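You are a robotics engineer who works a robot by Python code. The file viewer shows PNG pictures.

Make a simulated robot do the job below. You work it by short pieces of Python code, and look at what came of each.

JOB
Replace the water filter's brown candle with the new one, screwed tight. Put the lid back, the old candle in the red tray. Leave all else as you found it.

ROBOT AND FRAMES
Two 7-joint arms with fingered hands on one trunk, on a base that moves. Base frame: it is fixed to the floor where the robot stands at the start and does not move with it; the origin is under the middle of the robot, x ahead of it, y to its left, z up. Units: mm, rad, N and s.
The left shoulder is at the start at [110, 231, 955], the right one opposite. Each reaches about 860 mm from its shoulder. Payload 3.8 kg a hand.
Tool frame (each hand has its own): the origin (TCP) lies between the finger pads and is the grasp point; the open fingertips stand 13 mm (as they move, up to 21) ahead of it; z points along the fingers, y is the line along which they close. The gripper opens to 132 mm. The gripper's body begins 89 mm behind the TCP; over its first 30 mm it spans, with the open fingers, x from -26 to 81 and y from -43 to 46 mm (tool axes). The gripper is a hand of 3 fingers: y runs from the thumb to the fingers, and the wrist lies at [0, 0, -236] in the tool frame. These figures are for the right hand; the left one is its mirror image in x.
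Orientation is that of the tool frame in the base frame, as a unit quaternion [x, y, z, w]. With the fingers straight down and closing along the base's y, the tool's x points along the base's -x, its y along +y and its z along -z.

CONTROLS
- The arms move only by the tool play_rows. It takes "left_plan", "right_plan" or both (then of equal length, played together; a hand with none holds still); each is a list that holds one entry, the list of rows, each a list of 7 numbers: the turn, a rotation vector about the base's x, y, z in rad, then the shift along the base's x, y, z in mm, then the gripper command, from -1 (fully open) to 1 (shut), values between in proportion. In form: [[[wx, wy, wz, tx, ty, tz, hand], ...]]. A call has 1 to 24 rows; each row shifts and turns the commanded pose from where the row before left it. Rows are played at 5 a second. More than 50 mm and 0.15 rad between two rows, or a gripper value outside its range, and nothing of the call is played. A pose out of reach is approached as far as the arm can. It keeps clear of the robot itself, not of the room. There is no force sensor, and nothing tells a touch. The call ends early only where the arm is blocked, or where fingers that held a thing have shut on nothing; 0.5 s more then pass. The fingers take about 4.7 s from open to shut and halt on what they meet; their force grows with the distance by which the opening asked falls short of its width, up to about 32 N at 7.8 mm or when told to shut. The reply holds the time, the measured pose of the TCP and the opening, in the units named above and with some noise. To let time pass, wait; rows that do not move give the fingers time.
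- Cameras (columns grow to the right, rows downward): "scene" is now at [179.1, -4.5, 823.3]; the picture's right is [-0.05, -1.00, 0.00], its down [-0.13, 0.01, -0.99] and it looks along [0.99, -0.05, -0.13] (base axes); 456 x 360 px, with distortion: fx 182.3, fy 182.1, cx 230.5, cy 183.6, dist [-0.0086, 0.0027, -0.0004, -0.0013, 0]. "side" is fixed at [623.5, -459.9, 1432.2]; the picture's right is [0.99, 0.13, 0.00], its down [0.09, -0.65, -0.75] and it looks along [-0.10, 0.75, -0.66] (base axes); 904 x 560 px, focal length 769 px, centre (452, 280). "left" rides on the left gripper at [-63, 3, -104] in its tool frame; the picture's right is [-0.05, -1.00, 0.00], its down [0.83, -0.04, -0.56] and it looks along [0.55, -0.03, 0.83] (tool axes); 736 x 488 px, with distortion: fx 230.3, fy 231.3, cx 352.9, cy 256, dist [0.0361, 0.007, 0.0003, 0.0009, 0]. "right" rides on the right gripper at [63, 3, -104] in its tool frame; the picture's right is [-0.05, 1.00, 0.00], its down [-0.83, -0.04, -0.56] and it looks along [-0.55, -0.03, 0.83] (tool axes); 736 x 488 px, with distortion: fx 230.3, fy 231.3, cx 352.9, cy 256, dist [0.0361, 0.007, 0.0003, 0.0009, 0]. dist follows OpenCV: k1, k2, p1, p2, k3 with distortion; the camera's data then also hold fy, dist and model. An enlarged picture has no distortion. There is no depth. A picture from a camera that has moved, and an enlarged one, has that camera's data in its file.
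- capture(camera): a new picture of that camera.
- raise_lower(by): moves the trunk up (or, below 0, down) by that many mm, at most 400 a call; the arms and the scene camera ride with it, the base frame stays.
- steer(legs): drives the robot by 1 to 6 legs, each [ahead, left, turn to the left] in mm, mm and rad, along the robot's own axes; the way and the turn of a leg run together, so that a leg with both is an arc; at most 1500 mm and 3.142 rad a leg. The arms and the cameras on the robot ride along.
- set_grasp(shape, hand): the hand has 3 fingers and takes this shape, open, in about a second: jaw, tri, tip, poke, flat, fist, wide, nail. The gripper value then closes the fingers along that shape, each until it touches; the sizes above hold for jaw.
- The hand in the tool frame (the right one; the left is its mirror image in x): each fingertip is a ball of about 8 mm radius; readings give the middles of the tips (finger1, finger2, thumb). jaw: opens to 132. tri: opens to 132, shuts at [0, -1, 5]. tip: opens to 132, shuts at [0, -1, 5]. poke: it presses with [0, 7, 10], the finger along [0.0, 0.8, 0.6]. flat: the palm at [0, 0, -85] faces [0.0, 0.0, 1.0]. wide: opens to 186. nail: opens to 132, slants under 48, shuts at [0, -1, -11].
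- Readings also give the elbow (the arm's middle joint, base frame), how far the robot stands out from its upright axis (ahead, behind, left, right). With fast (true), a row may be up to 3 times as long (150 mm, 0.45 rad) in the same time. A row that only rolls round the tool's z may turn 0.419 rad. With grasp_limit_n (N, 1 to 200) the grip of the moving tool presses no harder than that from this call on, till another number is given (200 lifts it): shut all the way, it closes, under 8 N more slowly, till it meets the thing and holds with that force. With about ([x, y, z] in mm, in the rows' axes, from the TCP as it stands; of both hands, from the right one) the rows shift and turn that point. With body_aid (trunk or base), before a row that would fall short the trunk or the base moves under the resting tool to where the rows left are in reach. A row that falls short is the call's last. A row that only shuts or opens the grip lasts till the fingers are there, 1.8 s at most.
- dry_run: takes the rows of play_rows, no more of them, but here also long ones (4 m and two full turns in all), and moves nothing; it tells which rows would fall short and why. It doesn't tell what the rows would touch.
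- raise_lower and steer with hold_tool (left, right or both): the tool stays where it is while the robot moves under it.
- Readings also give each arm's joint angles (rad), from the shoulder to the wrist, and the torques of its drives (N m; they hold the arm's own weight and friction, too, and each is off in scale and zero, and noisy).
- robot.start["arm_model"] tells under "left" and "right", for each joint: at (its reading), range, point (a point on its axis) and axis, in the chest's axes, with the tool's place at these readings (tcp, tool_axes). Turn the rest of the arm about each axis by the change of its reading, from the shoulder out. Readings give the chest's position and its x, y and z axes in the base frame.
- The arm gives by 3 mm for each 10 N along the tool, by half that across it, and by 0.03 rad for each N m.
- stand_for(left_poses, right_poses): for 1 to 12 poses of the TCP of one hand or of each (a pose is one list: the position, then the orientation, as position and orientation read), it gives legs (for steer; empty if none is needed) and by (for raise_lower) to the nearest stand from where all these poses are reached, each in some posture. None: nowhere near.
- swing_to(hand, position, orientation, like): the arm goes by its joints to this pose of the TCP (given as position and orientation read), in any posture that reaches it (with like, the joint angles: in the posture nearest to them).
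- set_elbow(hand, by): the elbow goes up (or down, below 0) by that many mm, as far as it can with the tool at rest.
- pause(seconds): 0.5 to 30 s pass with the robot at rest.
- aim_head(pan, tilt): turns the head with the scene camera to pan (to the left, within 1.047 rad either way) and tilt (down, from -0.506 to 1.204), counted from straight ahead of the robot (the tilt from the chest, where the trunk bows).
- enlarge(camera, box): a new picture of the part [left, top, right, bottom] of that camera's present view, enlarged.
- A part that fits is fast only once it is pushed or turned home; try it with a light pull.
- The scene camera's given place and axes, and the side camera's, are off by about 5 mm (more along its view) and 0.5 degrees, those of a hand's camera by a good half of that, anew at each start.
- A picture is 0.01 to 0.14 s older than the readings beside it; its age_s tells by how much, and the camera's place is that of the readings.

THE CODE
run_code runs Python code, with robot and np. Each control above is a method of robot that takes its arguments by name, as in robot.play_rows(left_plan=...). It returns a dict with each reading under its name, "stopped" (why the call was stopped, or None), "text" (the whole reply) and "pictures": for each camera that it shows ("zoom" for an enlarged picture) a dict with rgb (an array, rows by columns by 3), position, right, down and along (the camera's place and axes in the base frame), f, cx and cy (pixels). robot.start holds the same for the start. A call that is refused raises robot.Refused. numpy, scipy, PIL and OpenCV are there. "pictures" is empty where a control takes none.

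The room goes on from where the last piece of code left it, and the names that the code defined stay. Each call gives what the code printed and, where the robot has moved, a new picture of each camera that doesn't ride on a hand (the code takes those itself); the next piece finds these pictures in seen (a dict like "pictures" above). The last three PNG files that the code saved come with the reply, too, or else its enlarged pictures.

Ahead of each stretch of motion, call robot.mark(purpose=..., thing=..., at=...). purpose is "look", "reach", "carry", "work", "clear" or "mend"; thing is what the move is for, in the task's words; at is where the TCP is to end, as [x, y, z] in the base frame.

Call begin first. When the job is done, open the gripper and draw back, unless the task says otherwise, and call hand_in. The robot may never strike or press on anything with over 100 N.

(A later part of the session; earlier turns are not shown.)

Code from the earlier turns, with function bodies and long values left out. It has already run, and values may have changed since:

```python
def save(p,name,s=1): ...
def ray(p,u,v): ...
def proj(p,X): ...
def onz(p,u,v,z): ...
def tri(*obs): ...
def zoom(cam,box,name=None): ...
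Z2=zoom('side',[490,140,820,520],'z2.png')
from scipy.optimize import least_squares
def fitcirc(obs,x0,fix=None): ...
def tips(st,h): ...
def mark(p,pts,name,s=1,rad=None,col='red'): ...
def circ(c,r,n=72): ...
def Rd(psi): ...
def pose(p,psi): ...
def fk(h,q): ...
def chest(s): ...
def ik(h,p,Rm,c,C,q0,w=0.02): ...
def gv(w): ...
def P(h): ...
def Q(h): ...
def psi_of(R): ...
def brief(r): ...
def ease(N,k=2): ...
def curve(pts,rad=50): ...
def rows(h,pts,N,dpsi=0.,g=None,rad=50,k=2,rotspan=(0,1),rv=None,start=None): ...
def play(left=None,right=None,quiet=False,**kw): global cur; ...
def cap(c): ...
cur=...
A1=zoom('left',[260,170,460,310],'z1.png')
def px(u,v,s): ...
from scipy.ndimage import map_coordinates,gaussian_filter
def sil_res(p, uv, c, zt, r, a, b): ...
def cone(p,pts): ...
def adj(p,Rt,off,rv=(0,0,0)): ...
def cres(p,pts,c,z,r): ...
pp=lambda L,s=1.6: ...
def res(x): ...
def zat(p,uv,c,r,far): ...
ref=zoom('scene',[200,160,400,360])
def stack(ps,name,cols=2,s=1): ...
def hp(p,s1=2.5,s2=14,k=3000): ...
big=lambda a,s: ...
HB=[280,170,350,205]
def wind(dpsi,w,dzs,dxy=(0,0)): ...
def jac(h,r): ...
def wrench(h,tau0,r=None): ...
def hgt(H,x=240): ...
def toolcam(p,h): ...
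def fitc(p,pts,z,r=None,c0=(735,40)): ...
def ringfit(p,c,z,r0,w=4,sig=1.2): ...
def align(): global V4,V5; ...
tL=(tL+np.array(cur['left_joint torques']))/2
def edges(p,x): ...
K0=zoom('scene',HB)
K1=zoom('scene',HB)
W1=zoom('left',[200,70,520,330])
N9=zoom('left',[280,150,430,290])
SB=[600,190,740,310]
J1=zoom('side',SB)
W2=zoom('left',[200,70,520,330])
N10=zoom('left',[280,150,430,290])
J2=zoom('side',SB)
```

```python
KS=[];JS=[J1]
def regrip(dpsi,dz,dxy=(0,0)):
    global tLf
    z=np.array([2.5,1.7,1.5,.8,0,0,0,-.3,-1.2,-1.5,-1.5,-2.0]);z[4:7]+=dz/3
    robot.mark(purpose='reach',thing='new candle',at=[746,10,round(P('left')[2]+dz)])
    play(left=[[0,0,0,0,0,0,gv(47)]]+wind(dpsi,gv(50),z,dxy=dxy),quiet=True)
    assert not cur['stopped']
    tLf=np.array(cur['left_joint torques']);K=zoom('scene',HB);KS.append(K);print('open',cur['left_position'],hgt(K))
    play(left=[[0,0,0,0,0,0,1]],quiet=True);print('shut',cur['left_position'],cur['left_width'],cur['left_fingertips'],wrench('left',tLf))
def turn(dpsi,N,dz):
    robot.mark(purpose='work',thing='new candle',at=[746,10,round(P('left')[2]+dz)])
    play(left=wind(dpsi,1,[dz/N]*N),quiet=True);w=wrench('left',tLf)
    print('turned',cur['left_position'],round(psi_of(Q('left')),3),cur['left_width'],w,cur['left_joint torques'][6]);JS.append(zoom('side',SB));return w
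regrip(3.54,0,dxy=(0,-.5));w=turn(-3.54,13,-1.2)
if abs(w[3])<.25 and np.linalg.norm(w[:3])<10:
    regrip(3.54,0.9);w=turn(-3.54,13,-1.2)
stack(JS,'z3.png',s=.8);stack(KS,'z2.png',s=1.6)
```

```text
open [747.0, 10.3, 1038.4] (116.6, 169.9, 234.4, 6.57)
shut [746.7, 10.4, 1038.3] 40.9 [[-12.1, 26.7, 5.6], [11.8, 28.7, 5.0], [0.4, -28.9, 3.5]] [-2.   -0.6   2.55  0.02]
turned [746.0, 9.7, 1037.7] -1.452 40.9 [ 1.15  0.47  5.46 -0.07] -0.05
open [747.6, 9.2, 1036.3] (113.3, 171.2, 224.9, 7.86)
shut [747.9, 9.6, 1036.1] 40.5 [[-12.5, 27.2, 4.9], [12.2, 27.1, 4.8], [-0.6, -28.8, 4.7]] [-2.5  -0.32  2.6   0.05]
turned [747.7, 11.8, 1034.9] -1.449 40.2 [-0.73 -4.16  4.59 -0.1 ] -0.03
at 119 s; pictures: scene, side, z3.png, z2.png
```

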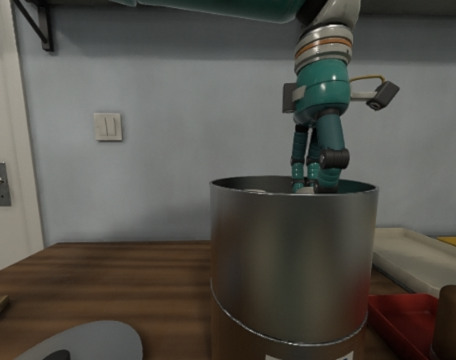

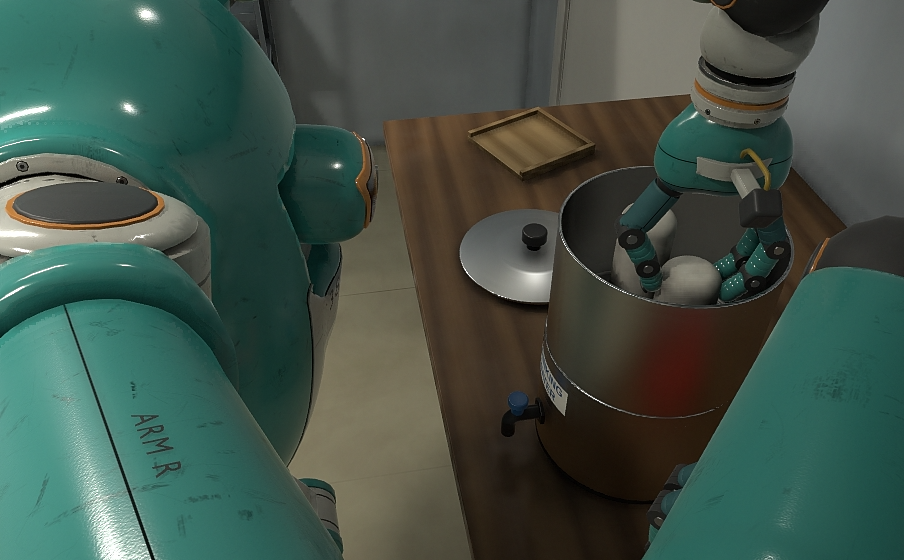

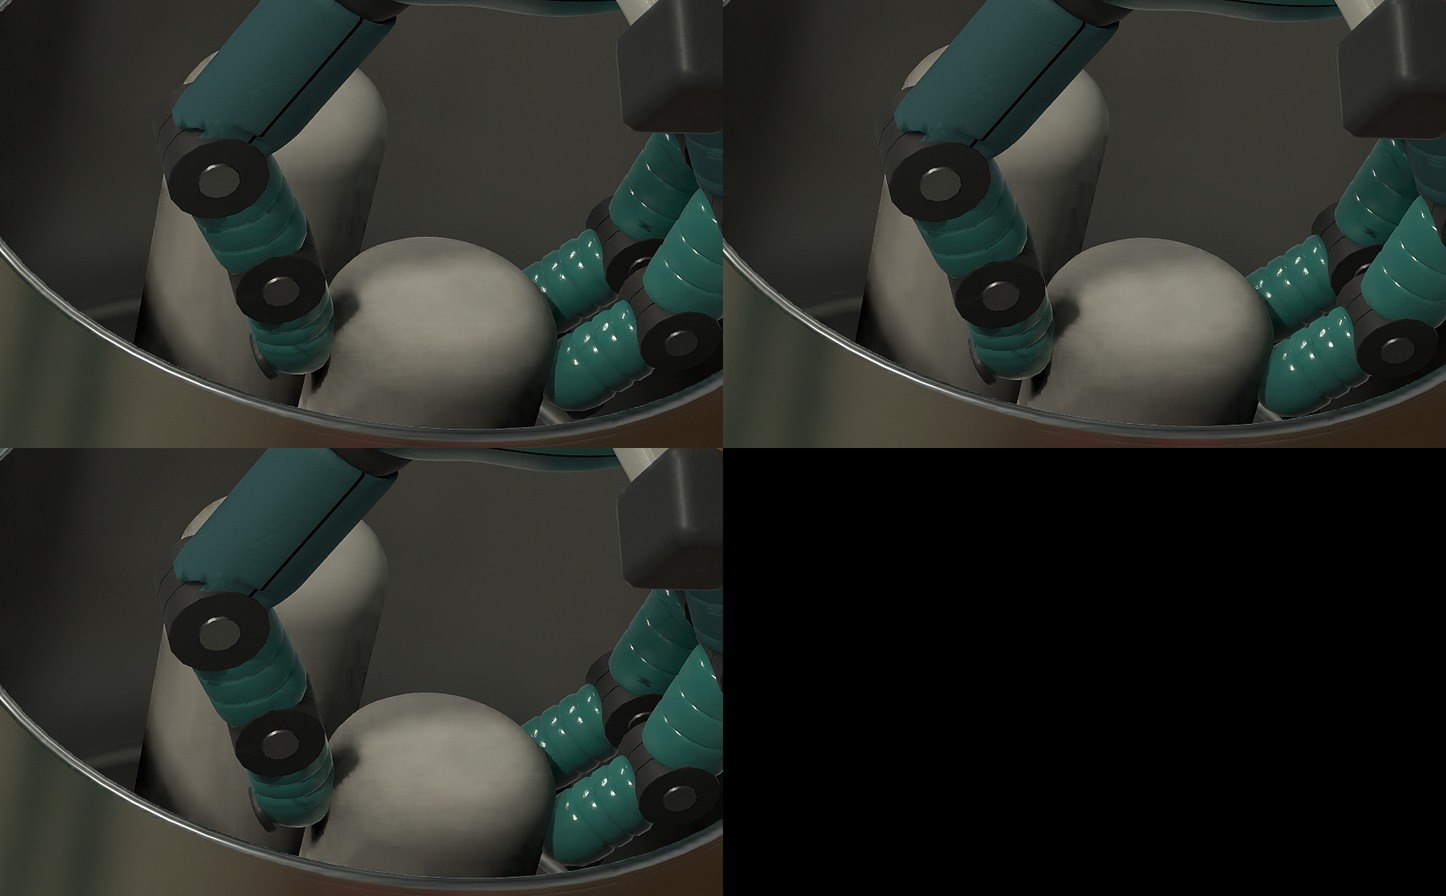

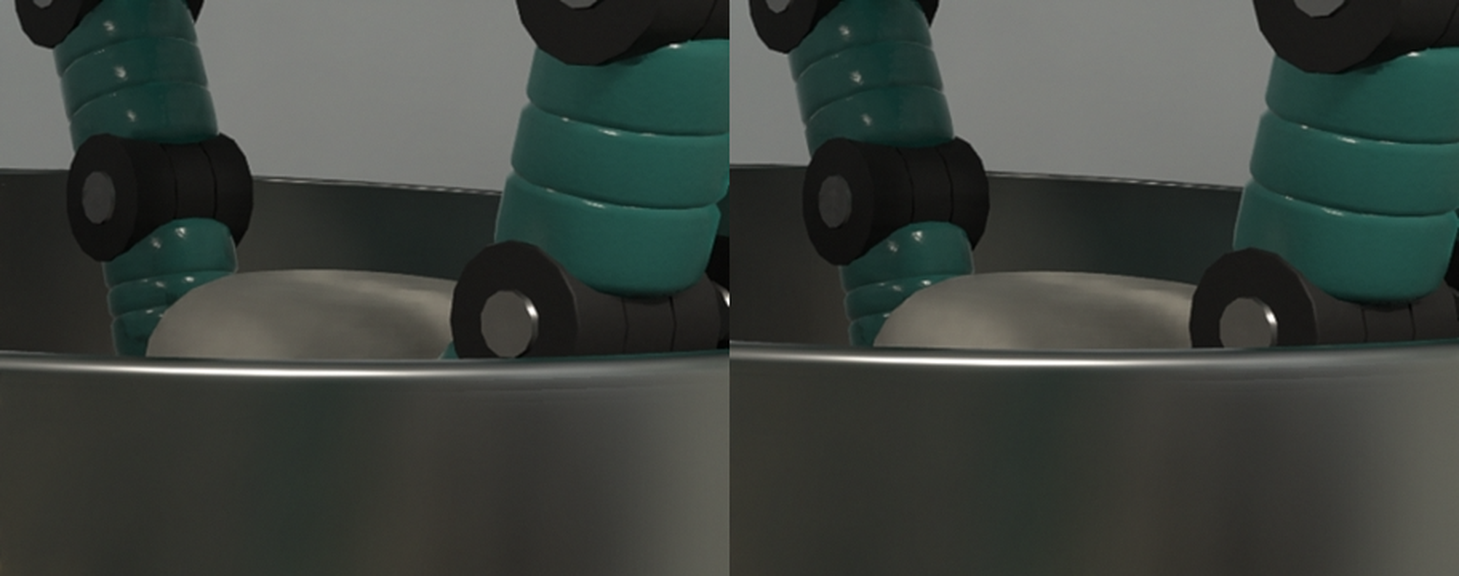

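```python
regrip(3.54,3.0,dxy=(-.5,0));w=turn(-3.54,13,-1.3)
if abs(w[3])<.25 and np.linalg.norm(w[:3])<10:
    regrip(3.54,float(np.clip(1037.3-P('left')[2],0,2.5)));w=turn(-3.54,13,-1.3)
stack(JS[-2:],'z3.png',s=.8);stack(KS[-2:],'z2.png',s=1.6)
```

```text
open [745.1, 11.1, 1039.8] (121.1, 184.9, 241.1, 8.8)
shut [745.3, 11.3, 1040.3] 38.6 [[-11.1, 24.4, 5.1], [12.0, 24.9, 5.0], [-0.4, -29.0, 3.1]] [ 0.52  0.11 -2.42 -0.02]
turned [746.4, 8.5, 1039.2] -1.453 38.6 [-3.17  3.15 -2.85 -0.13] -0.05
open [746.3, 11.2, 1036.8] (120.1, 189.1, 243.2, 9.81)
shut [746.3, 10.7, 1038.4] 40.1 [[-11.6, 26.4, 4.8], [12.2, 27.0, 4.8], [-0.1, -28.1, 2.7]] [-1.62 -0.37 -0.03 -0.  ]
turned [744.6, 9.6, 1036.9] -1.45 40.0 [ 1.32  0.27  2.21 -0.15] -0.05
at 134 s; pictures: scene, side, z3.png, z2.png
```

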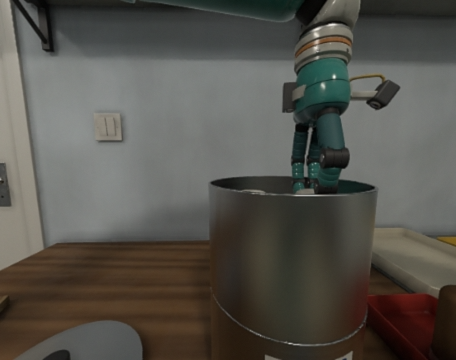

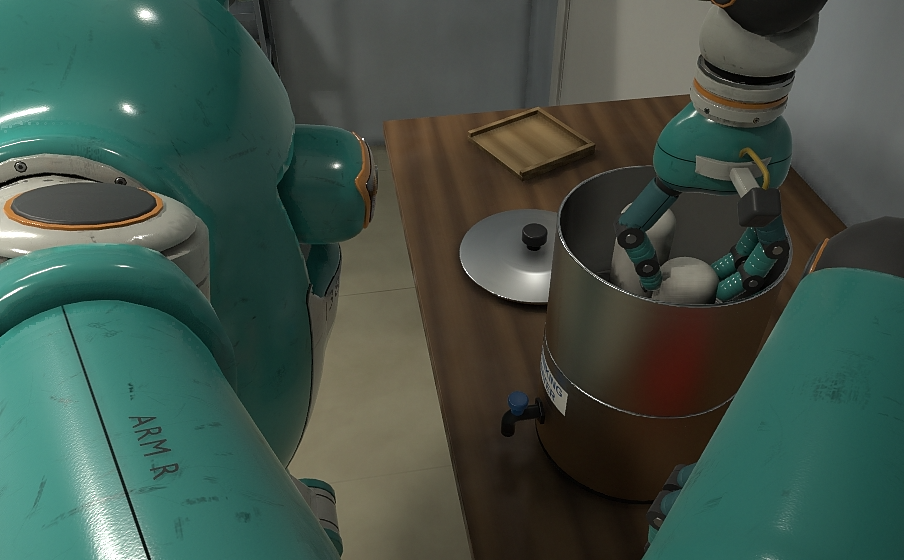

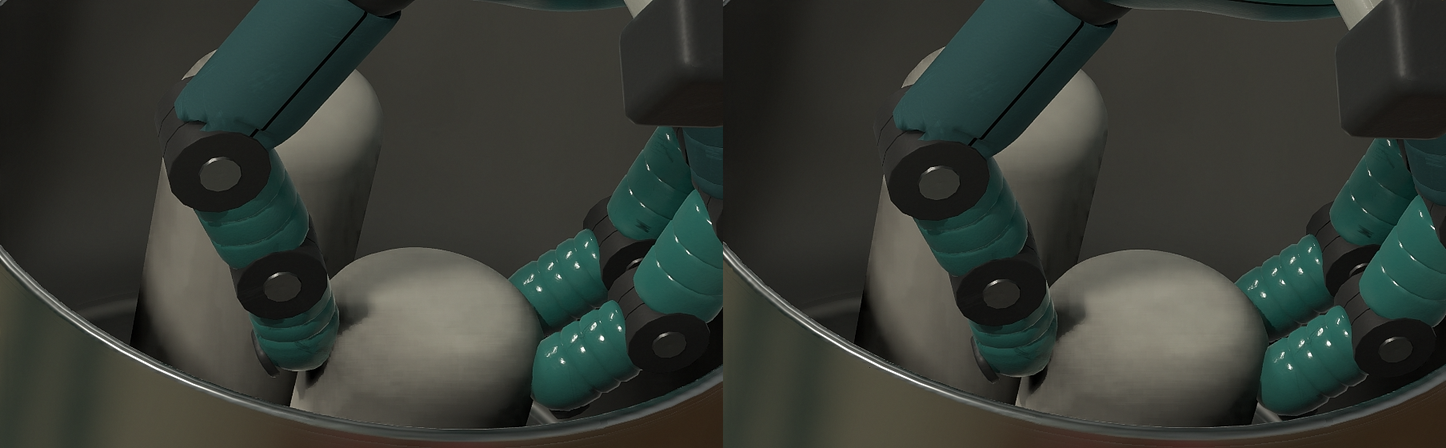

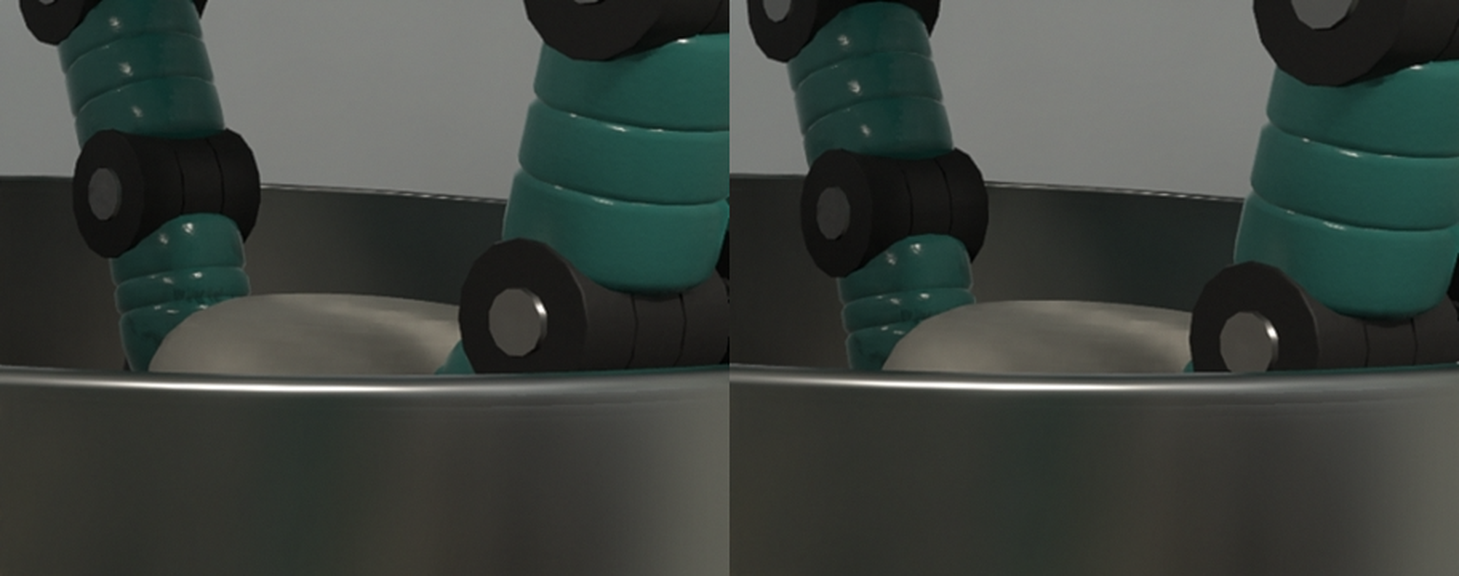

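```python
regrip(3.54,-0.3)
w=turn(-1.1,6,-1.2)
while abs(w[3])<.24 and psi_of(Q('left'))>-1.2 and np.linalg.norm(w[:3])<14:
    w=turn(-min(.4,psi_of(Q('left'))+1.45),3,-.15)
stack(JS[-2:],'z3.png',s=.8);stack([KS[-1],zoom('scene',HB)],'z2.png',s=1.6)
```

```text
open [744.3, 10.0, 1036.7] (118.9, 192.2, 236.6, 11.0)
shut [745.2, 10.7, 1036.6] 39.9 [[-11.8, 25.4, 5.0], [11.8, 26.3, 5.1], [-0.3, -28.9, 2.9]] [-1.22 -0.52 -0.74  0.01]
turned [747.0, 8.6, 1037.6] 0.994 40.1 [ 1.26 -2.34 -2.17 -0.37] -0.34
at 141 s; pictures: scene, side, z3.png, z2.png
```

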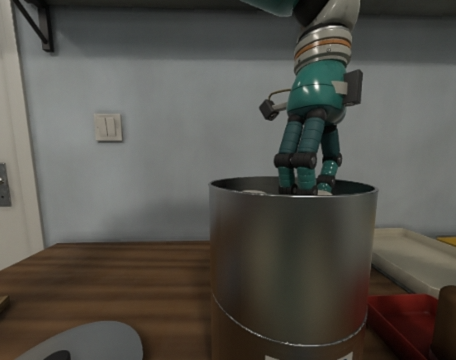

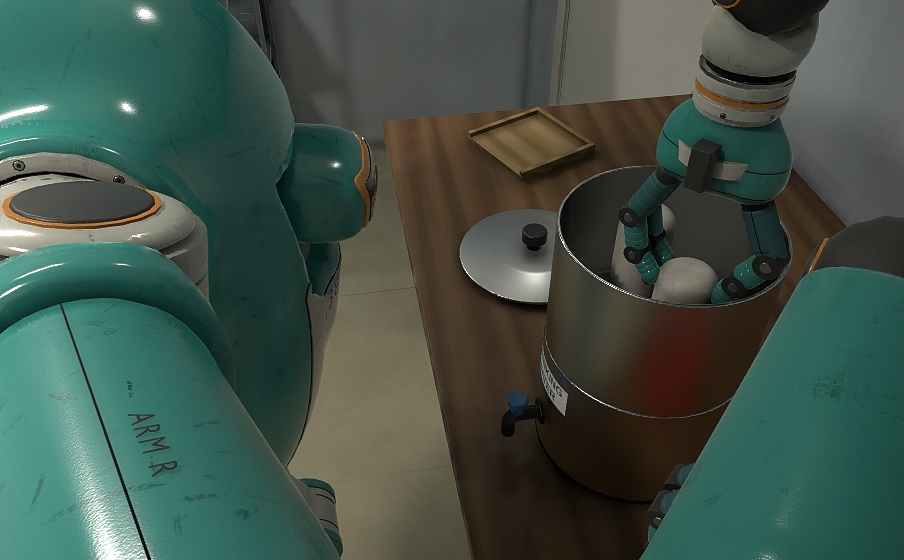

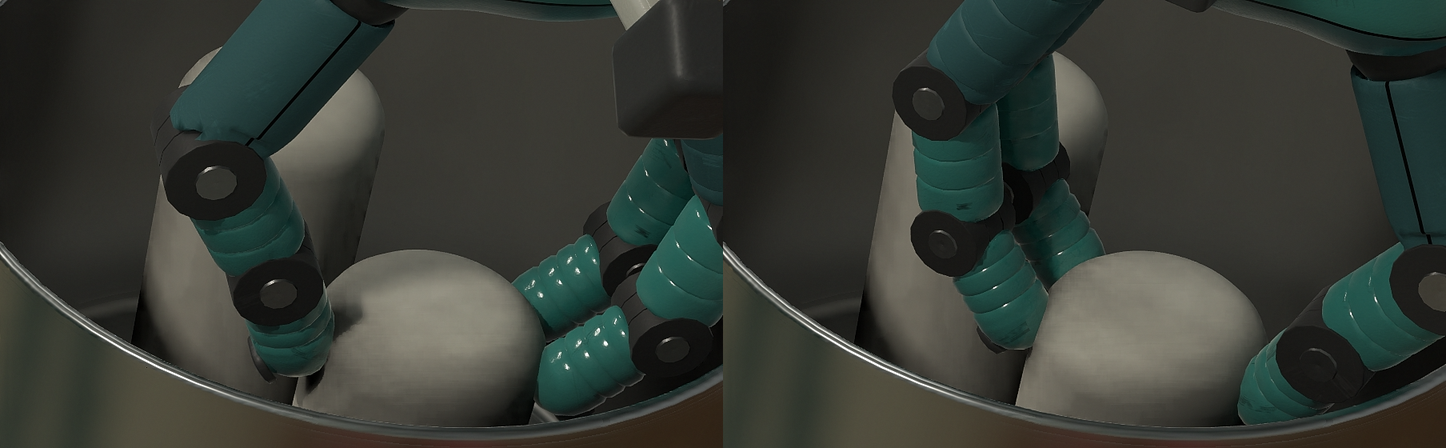

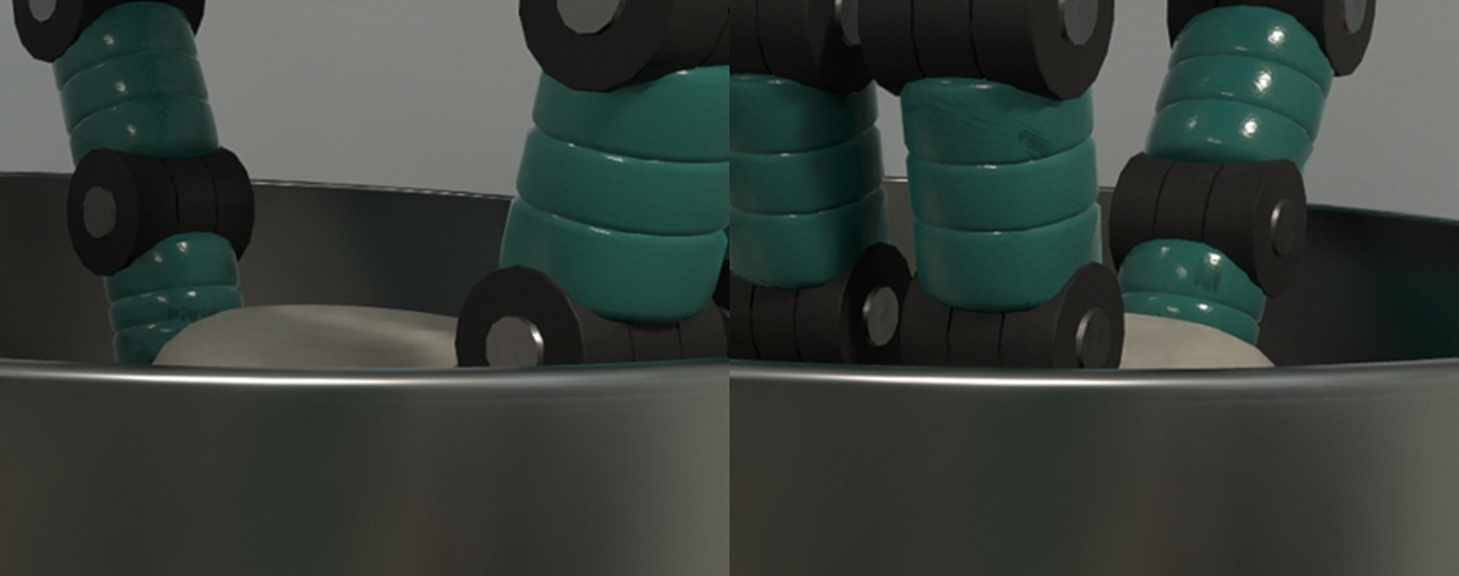

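```python
TB=[640,245,730,310]
TS=[zoom('side',TB)];NS=[zoom('left',[280,150,430,290])]
w=turn(-.15,3,-1.8);TS.append(zoom('side',TB));NS.append(zoom('left',[280,150,430,290]))
stack(JS[-2:],'z3.png',s=.8);stack([hp(t,3,25,2500) for t in TS],'z2.png',s=.8);stack([hp(t,2,20,2500) for t in NS],'z1.png')
```

```text
turned [746.7, 8.3, 1037.3] 0.854 40.1 [-0.1  -0.64 -6.3  -0.66] -0.62
at 142 s; pictures: scene, side, z3.png, z2.png, z1.png
```

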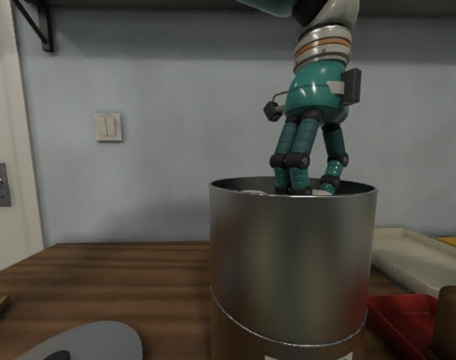

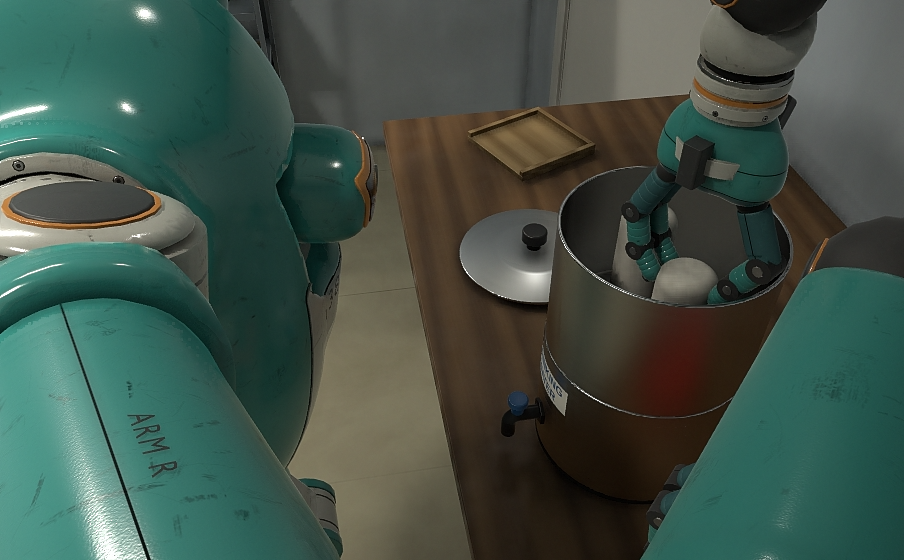

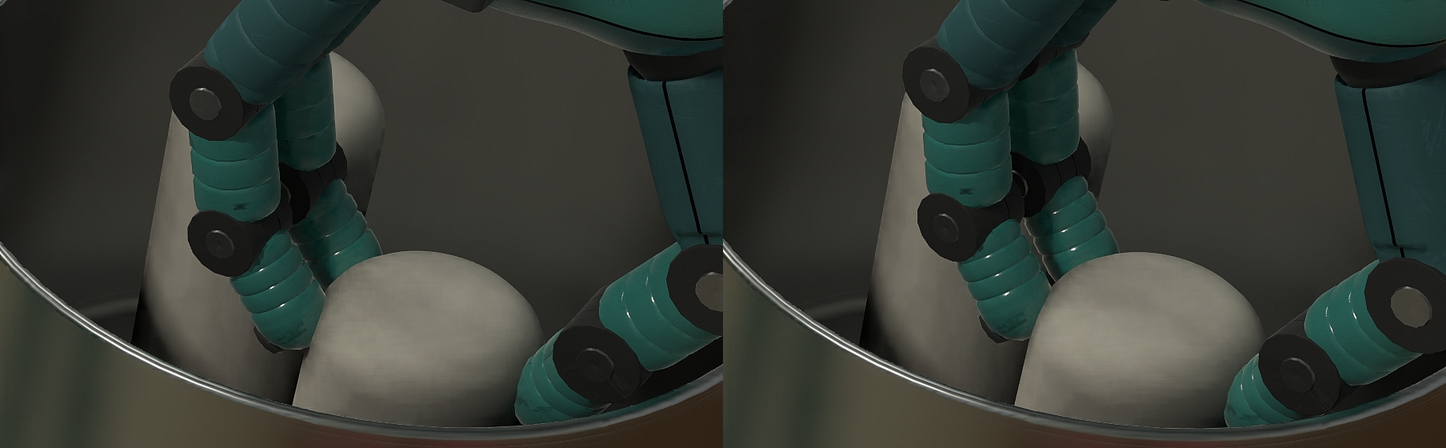

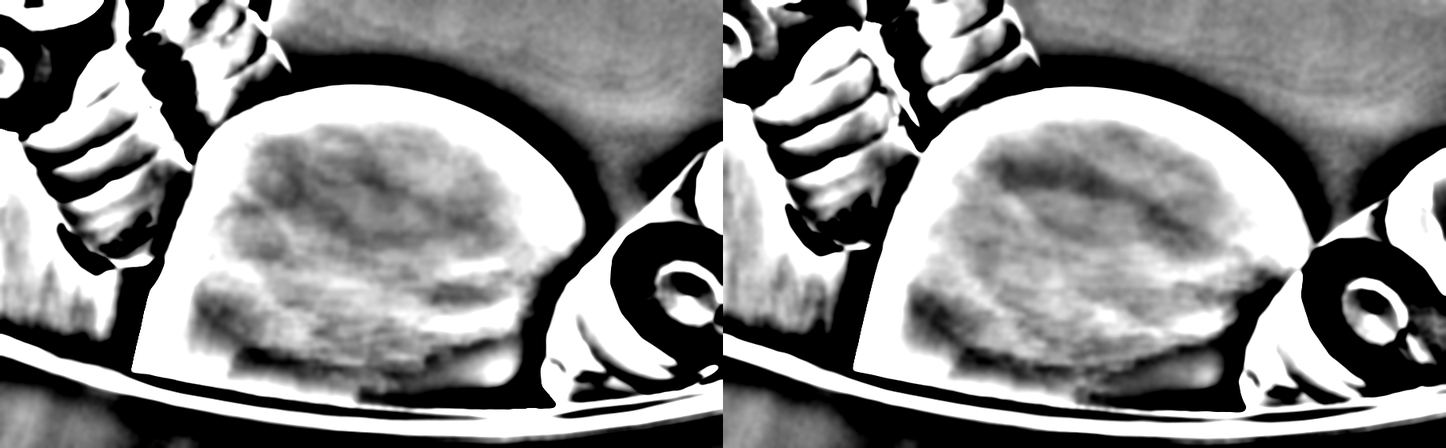

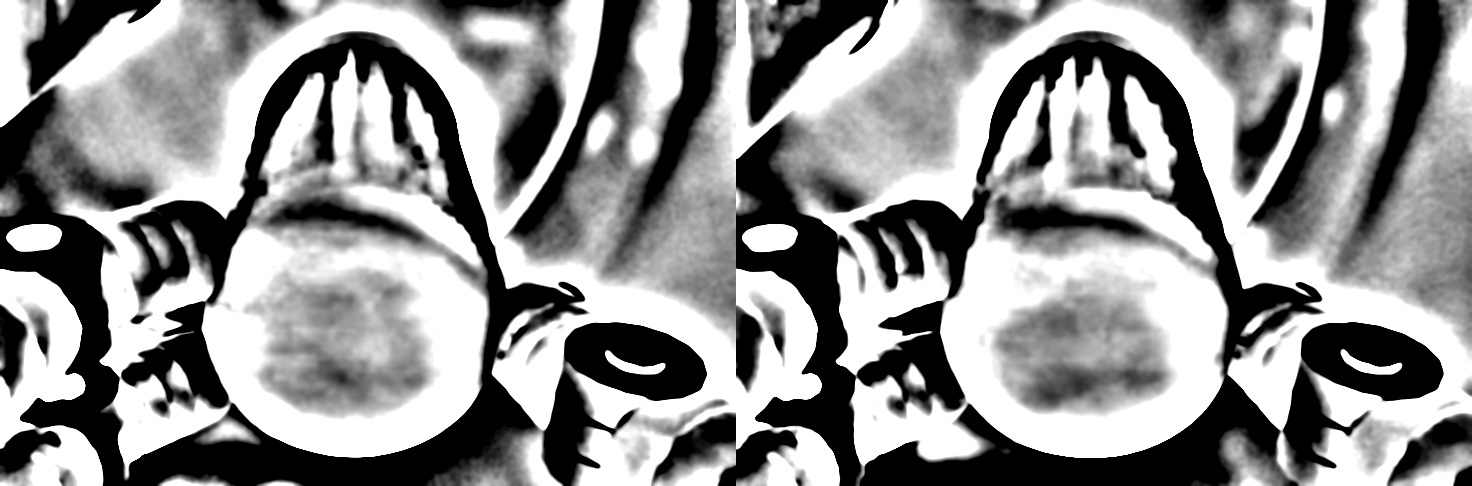

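```python
def edge_x(p,y,x0,x1):
    a=np.asarray(p['rgb']).astype(float).sum(2)[y-2:y+3].mean(0);g=np.abs(np.gradient(a));i=x0+g[x0:x1].argmax()
    return round(float(i+0.5*(g[i-1]-g[i+1])/(g[i-1]-2*g[i]+g[i+1])),1)
for J in JS: print(edge_x(J,260,180,215),edge_x(J,140,465,500),edge_x(J,480,355,395),edge_x(J,380,45,85))
def polar(p,c,zt,rs,r0=23.9):
    th=np.radians(np.arange(0,360,.5));a=np.log(np.asarray(p['rgb']).astype(float).sum(2)+5);o=[]
    for r in rs:
        z=zt-(10.5-np.sqrt(max(10.5**2-max(r-(r0-10.5),0)**2,0)))
        uv=proj(p,np.stack([c[0]+r*np.cos(th),c[1]+r*np.sin(th),z+0*th],1));o.append(map_coordinates(a,[uv[:,1],uv[:,0]],order=1))
    o=np.array(o);return gaussian_filter(o,(1,2),mode=('nearest','wrap'))-gaussian_filter(o,(5,14),mode=('nearest','wrap'))
def sidefit(p):
    ch=gaussian_filter(np.asarray(p['rgb']).astype(float)[...,0],1);pts=[]
    for a in np.radians(np.arange(25,171,8)):
        rr=np.arange(150,330,.5);u=450+rr*np.cos(a);v=320-rr*np.sin(a)
        g=-np.gradient(map_coordinates(ch,[v,u],order=1));i=g.argmax();pts.append((u[i],v[i]))
    o=least_squares(lambda x:[sil_res(p,q,x[:2],1044,23.9,10.5,10.5) for q in pts],[745,12],loss='cauchy',f_scale=.3);return o.x
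def rot_between(A,B):
    A=A-A.mean(1,keepdims=True);B=B-B.mean(1,keepdims=True)
    ks=np.arange(-50,51);cc=np.array([np.corrcoef(np.roll(A,k,1).ravel(),B.ravel())[0,1] for k in ks]);return np.radians(ks[cc.argmax()]*.5).round(3),cc.max().round(2),cc[50].round(2)
rs=np.arange(7,19,.25)
cs=[sidefit(t) for t in TS];print(cs)
print('side',rot_between(polar(TS[0],cs[0],1044,rs),polar(TS[1],cs[1],1044,rs)))
print('hand',rot_between(*[polar(toolcam(t,'left'),(-1,0),3.5,rs) for t in NS]))
```

```text
196.4 482.7 378.7 68.7
194.4 481.7 372.3 69.1
197.2 483.2 379.8 83.1
191.8 477.9 368.2 60.6
193.1 479.8 370.7 65.2
193.1 479.7 370.8 80.3
199.8 486.8 369.7 82.5
[array([746.55386403,  13.44670303]), array([746.35337345,  13.00134148])]
side (np.float64(-0.148), np.float64(0.37), np.float64(0.32))
hand (np.float64(0.122), np.float64(0.44), np.float64(0.42))
at 142 s; pictures: none, as the robot has not moved
```

```python
robot.mark(purpose='work',thing='new candle',at=[746,9,1036])
play(left=[[0,0,0,0,0,-2.5,1],[0,0,-.02,0,0,-2.2,1],[0,0,-.05,0,0,-.3,1],[0,0,-.05,0,0,0,1],[0,0,-.03,0,0,0,1]]);print(wrench('left',tLf),cur['left_fingertips'])
J=zoom('side',SB);JS.append(J);print(edge_x(J,260,180,225),edge_x(J,140,465,510),edge_x(J,480,355,395),edge_x(J,380,45,85))
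TS.append(zoom('side',TB));NS.append(zoom('left',[280,150,430,290]))
stack(JS[-2:],'z3.png',s=.8);stack([hp(t,2,10,6000) for t in TS],'z2.png',s=.8)
cs.append(sidefit(TS[2]));print('side',rot_between(polar(TS[1],cs[1],1044,rs),polar(TS[2],cs[2],1044,rs)))
```

```text
stopped None t 142.9
left [744.2, 9.4, 1036.7] psi 0.724 z [ 0.002 -0.01  -1.   ] w 40.5 q [2.154, 0.337, -1.513, 1.293, -1.154, 1.445, 0.195] tau [8.85, 2.1, 1.04, -1.03, -1.06, -0.37, -1.34]
right [769.4, -216.8, 984.7] psi 1.068 z [-0.003 -0.002 -1.   ] w 66.0 q [1.609, 1.681, -1.367, 2.115, 1.777, -1.419, -1.539] tau [11.58, 4.0, 5.81, -0.03, 0.12, -0.27, -0.14]
[  3.81  -0.56 -16.34  -1.37] [[-11.8, 27.2, 4.7], [11.8, 26.3, 5.1], [-0.3, -28.0, 3.4]]
211.4 499.4 362.4 71.2
side (np.float64(0.0), np.float64(0.43), np.float64(0.43))
at 143 s; pictures: scene, side, z3.png, z2.png
```

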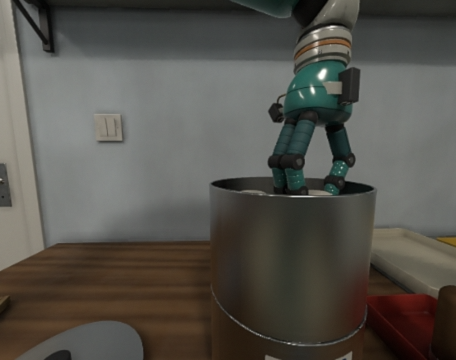

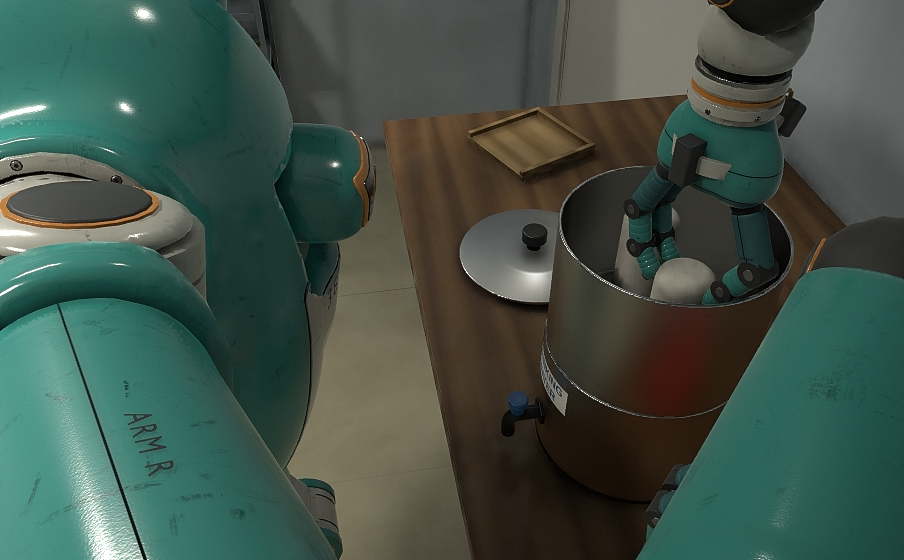

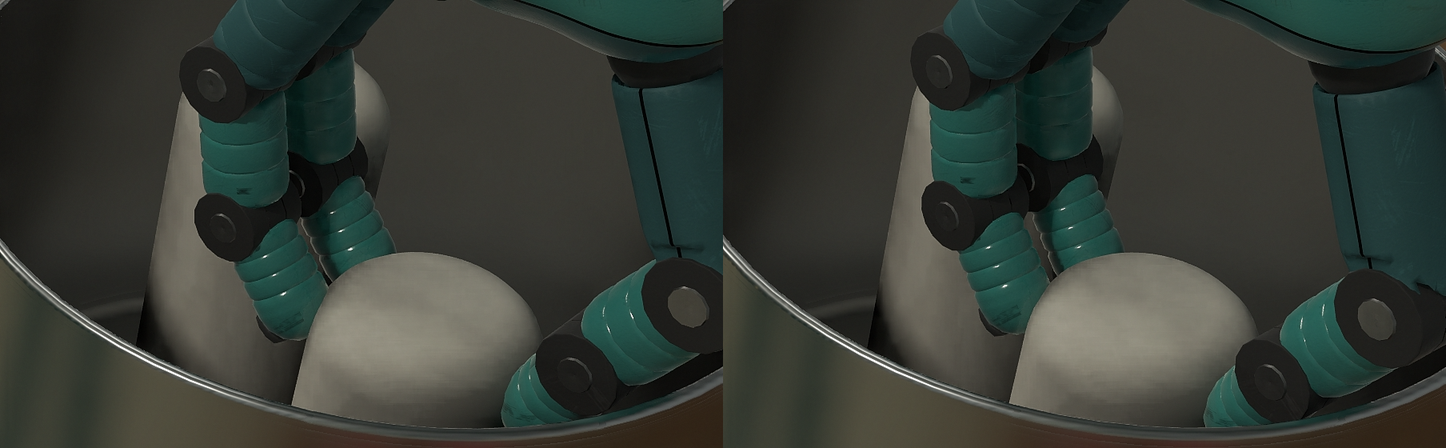

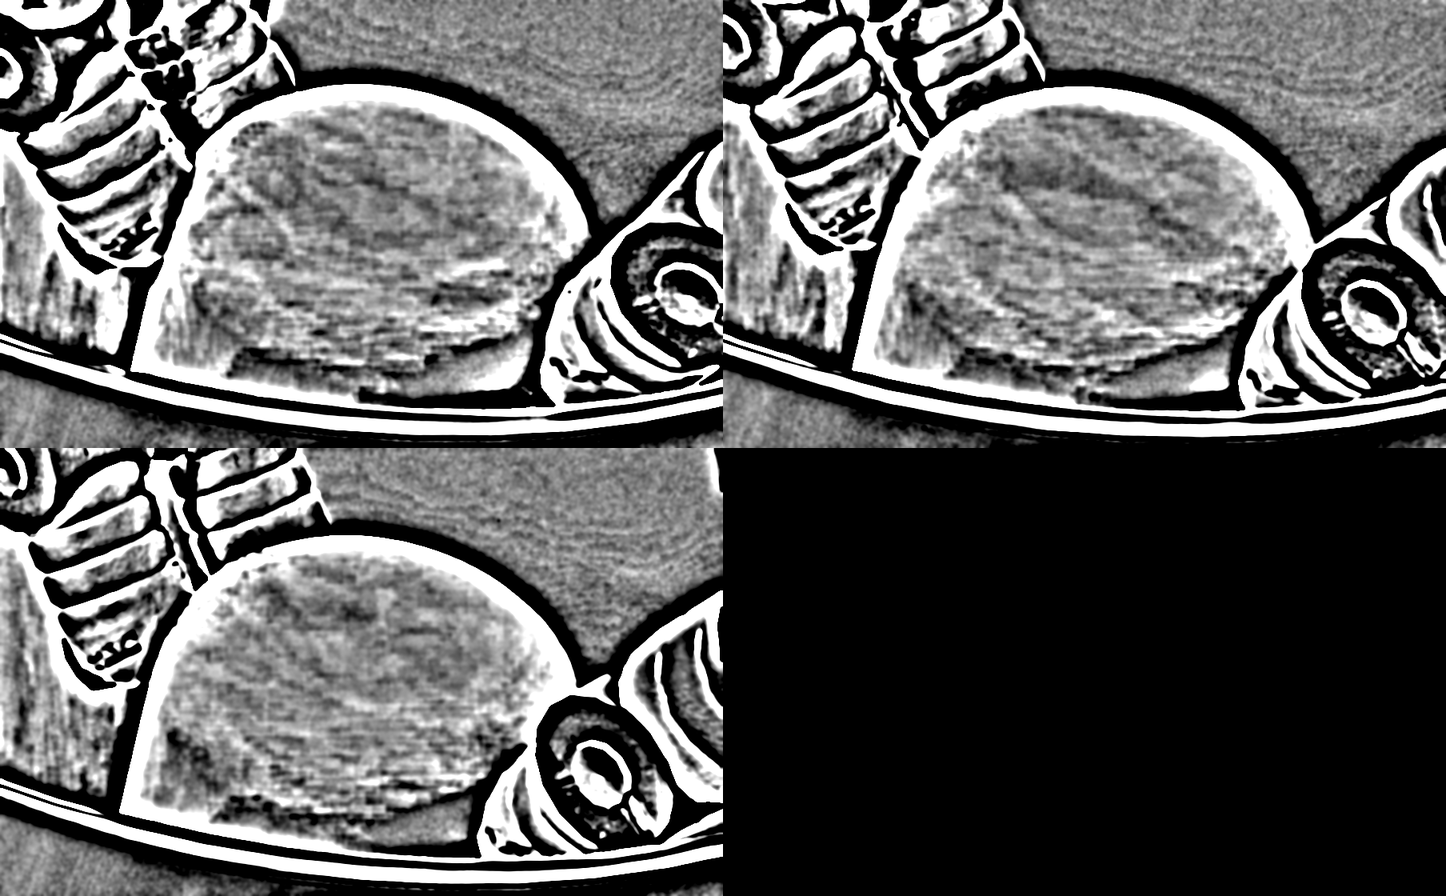

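```python
robot.mark(purpose='clear',thing='new candle',at=[745,10,1045])
play(left=[[0,0,.015,0,0,-2.5,1],[0,0,.015,0,0,-2.2,1],[0,0,0,0,0,0,gv(47)]]);print(wrench('left',tLf))
assert not cur['stopped']
robot.mark(purpose='reach',thing='lid of the water filter',at=[622,305,866])
p0=P('left')
Lr=rows('left',[[p0[0],p0[1],1115],[622,305,1100],[622,305,866]],21,dpsi=0.319-psi_of(Q('left')),g=gv(55),rad=55,k=3,rotspan=(.1,.9))
Lr[0][6]=Lr[1][6]=gv(47)
play(left=Lr)
A5=zoom('left',[260,150,460,290],'z1.png')
Jf=zoom('side',[540,150,810,320],'z2.png');Kf=zoom('scene',[205,150,385,215]);save(Kf,'z3.png',2.5)
```

```text
stopped None t 144.3
left [746.5, 10.9, 1031.2] psi 0.721 z [ 0.018 -0.025 -1.   ] w 46.3 q [2.143, 0.356, -1.515, 1.328, -1.173, 1.41, 0.206] tau [10.26, 1.65, 2.49, -1.26, 0.04, -0.37, -0.07]
right [768.9, -215.2, 984.3] psi 1.068 z [-0.003 -0.002 -1.   ] w 66.0 q [1.611, 1.682, -1.365, 2.117, 1.778, -1.421, -1.539] tau [11.8, 4.18, 5.73, -0.11, 0.11, -0.32, -0.14]
[  0.27  -3.08 -12.77  -0.11]
stopped None t 148.9
left [621.3, 305.3, 857.6] psi 0.319 z [ 0.    -0.002 -1.   ] w 54.6 q [1.66, 1.168, -1.665, 2.061, -1.63, 1.164, -0.326] tau [12.48, 3.9, 5.7, -0.65, -0.02, -0.05, 0.05]
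right [769.8, -216.1, 982.9] psi 1.068 z [-0.003 -0.002 -1.   ] w 66.0 q [1.613, 1.684, -1.363, 2.117, 1.778, -1.422, -1.538] tau [10.99, 3.64, 5.76, -0.27, 0.14, -0.28, -0.14]
at 149 s; pictures: scene, side, z1.png, z2.png, z3.png
```

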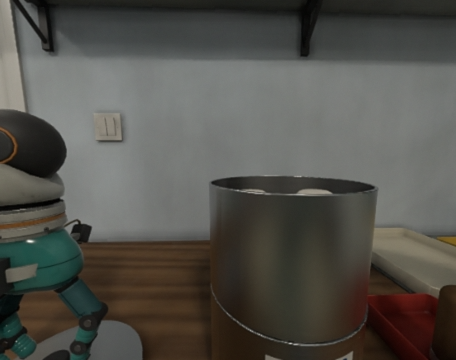

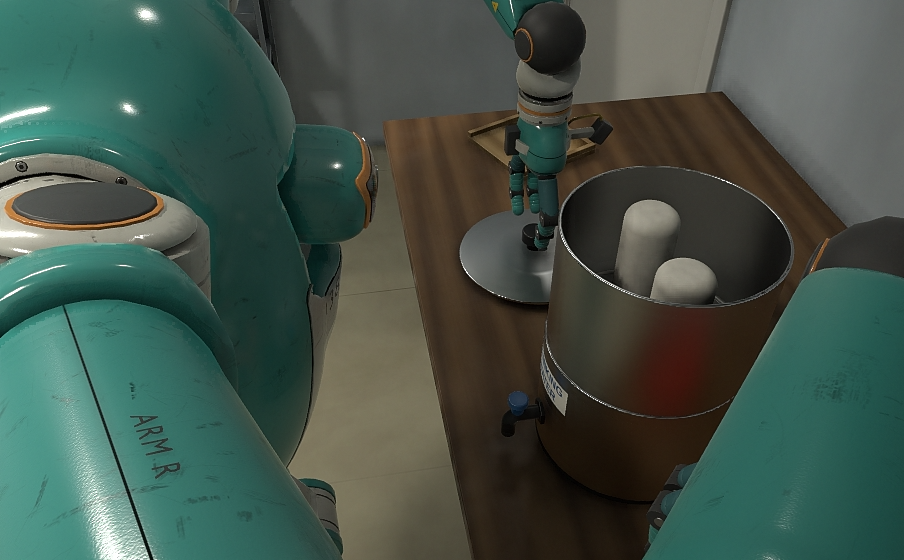

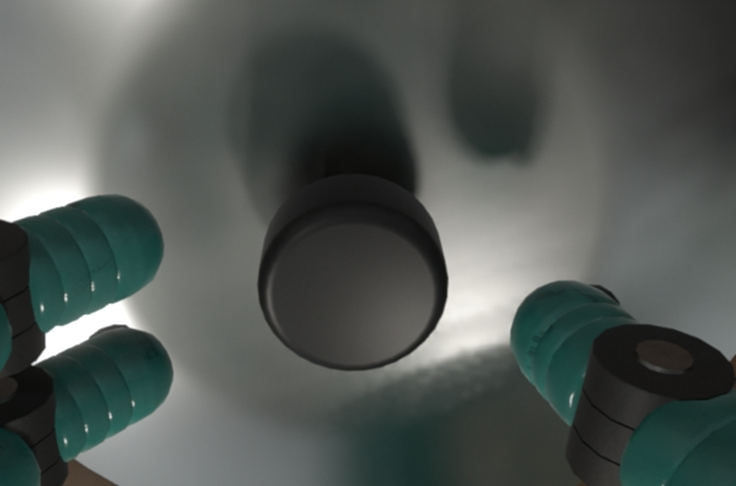

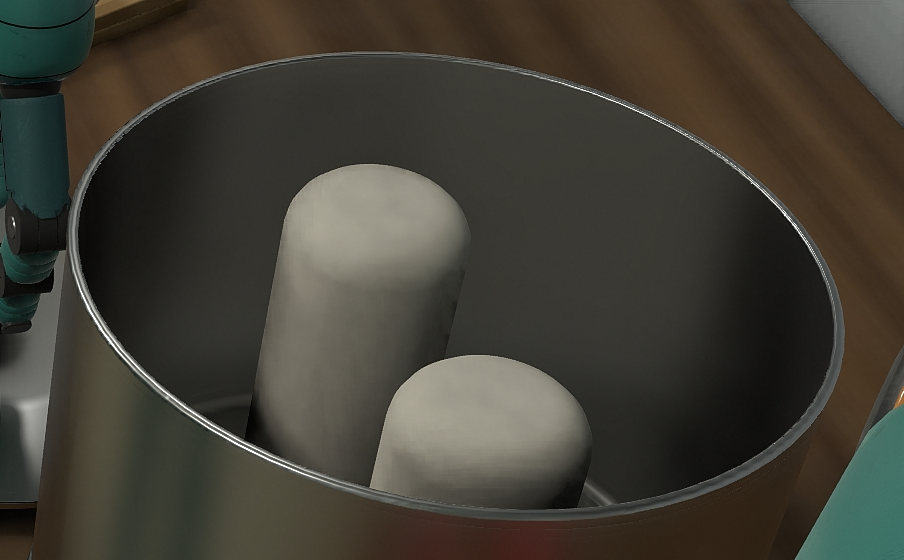

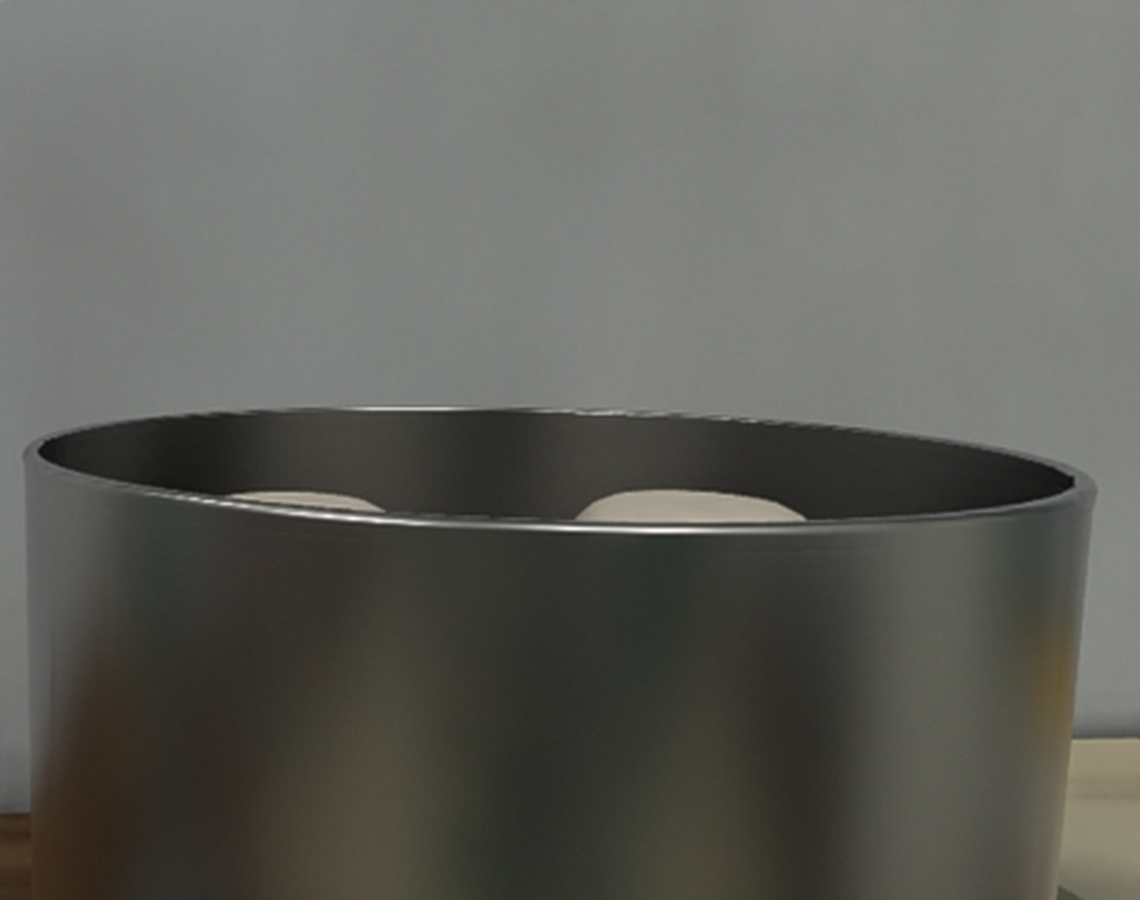

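```python
a5=toolcam(A5,'left')
kp=[(258,286),(448,284),(355,371),(285,344),(424,343),(315,363),(393,363)]
o=least_squares(lambda x:[sil_res(a5,q,x[:2],x[2],16,3,3) for q in kp],[0,0,-10]);print('now',o.x.round(1),o.fun.round(1))
kp0=[(240,258),(455,258),(349,354),(271,323),(427,322),(305,345),(392,345)]
o0=least_squares(lambda x:[sil_res(toolcam(A1,'left'),q,x[:2],x[2],16,3,3) for q in kp0],[0,0,5]);print('first grasp',o0.x.round(1),o0.fun.round(1))
Df=zoom('side',[490,140,820,520]);stack([Z2,Df],'z1.png',s=.8);stack([ref,zoom('scene',[200,160,400,360])],'z2.png',s=1.6)
```

```text
now [ -1.6  -2.3 -13.8] [ 0.1 -0.1  0.  -0.1  0.1 -0.1  0. ]
first grasp [ 0.3 -1.1  3.7] [ 0.1 -0.   0.1 -0.2 -0.  -0.   0.1]
at 149 s; pictures: z1.png, z2.png
```

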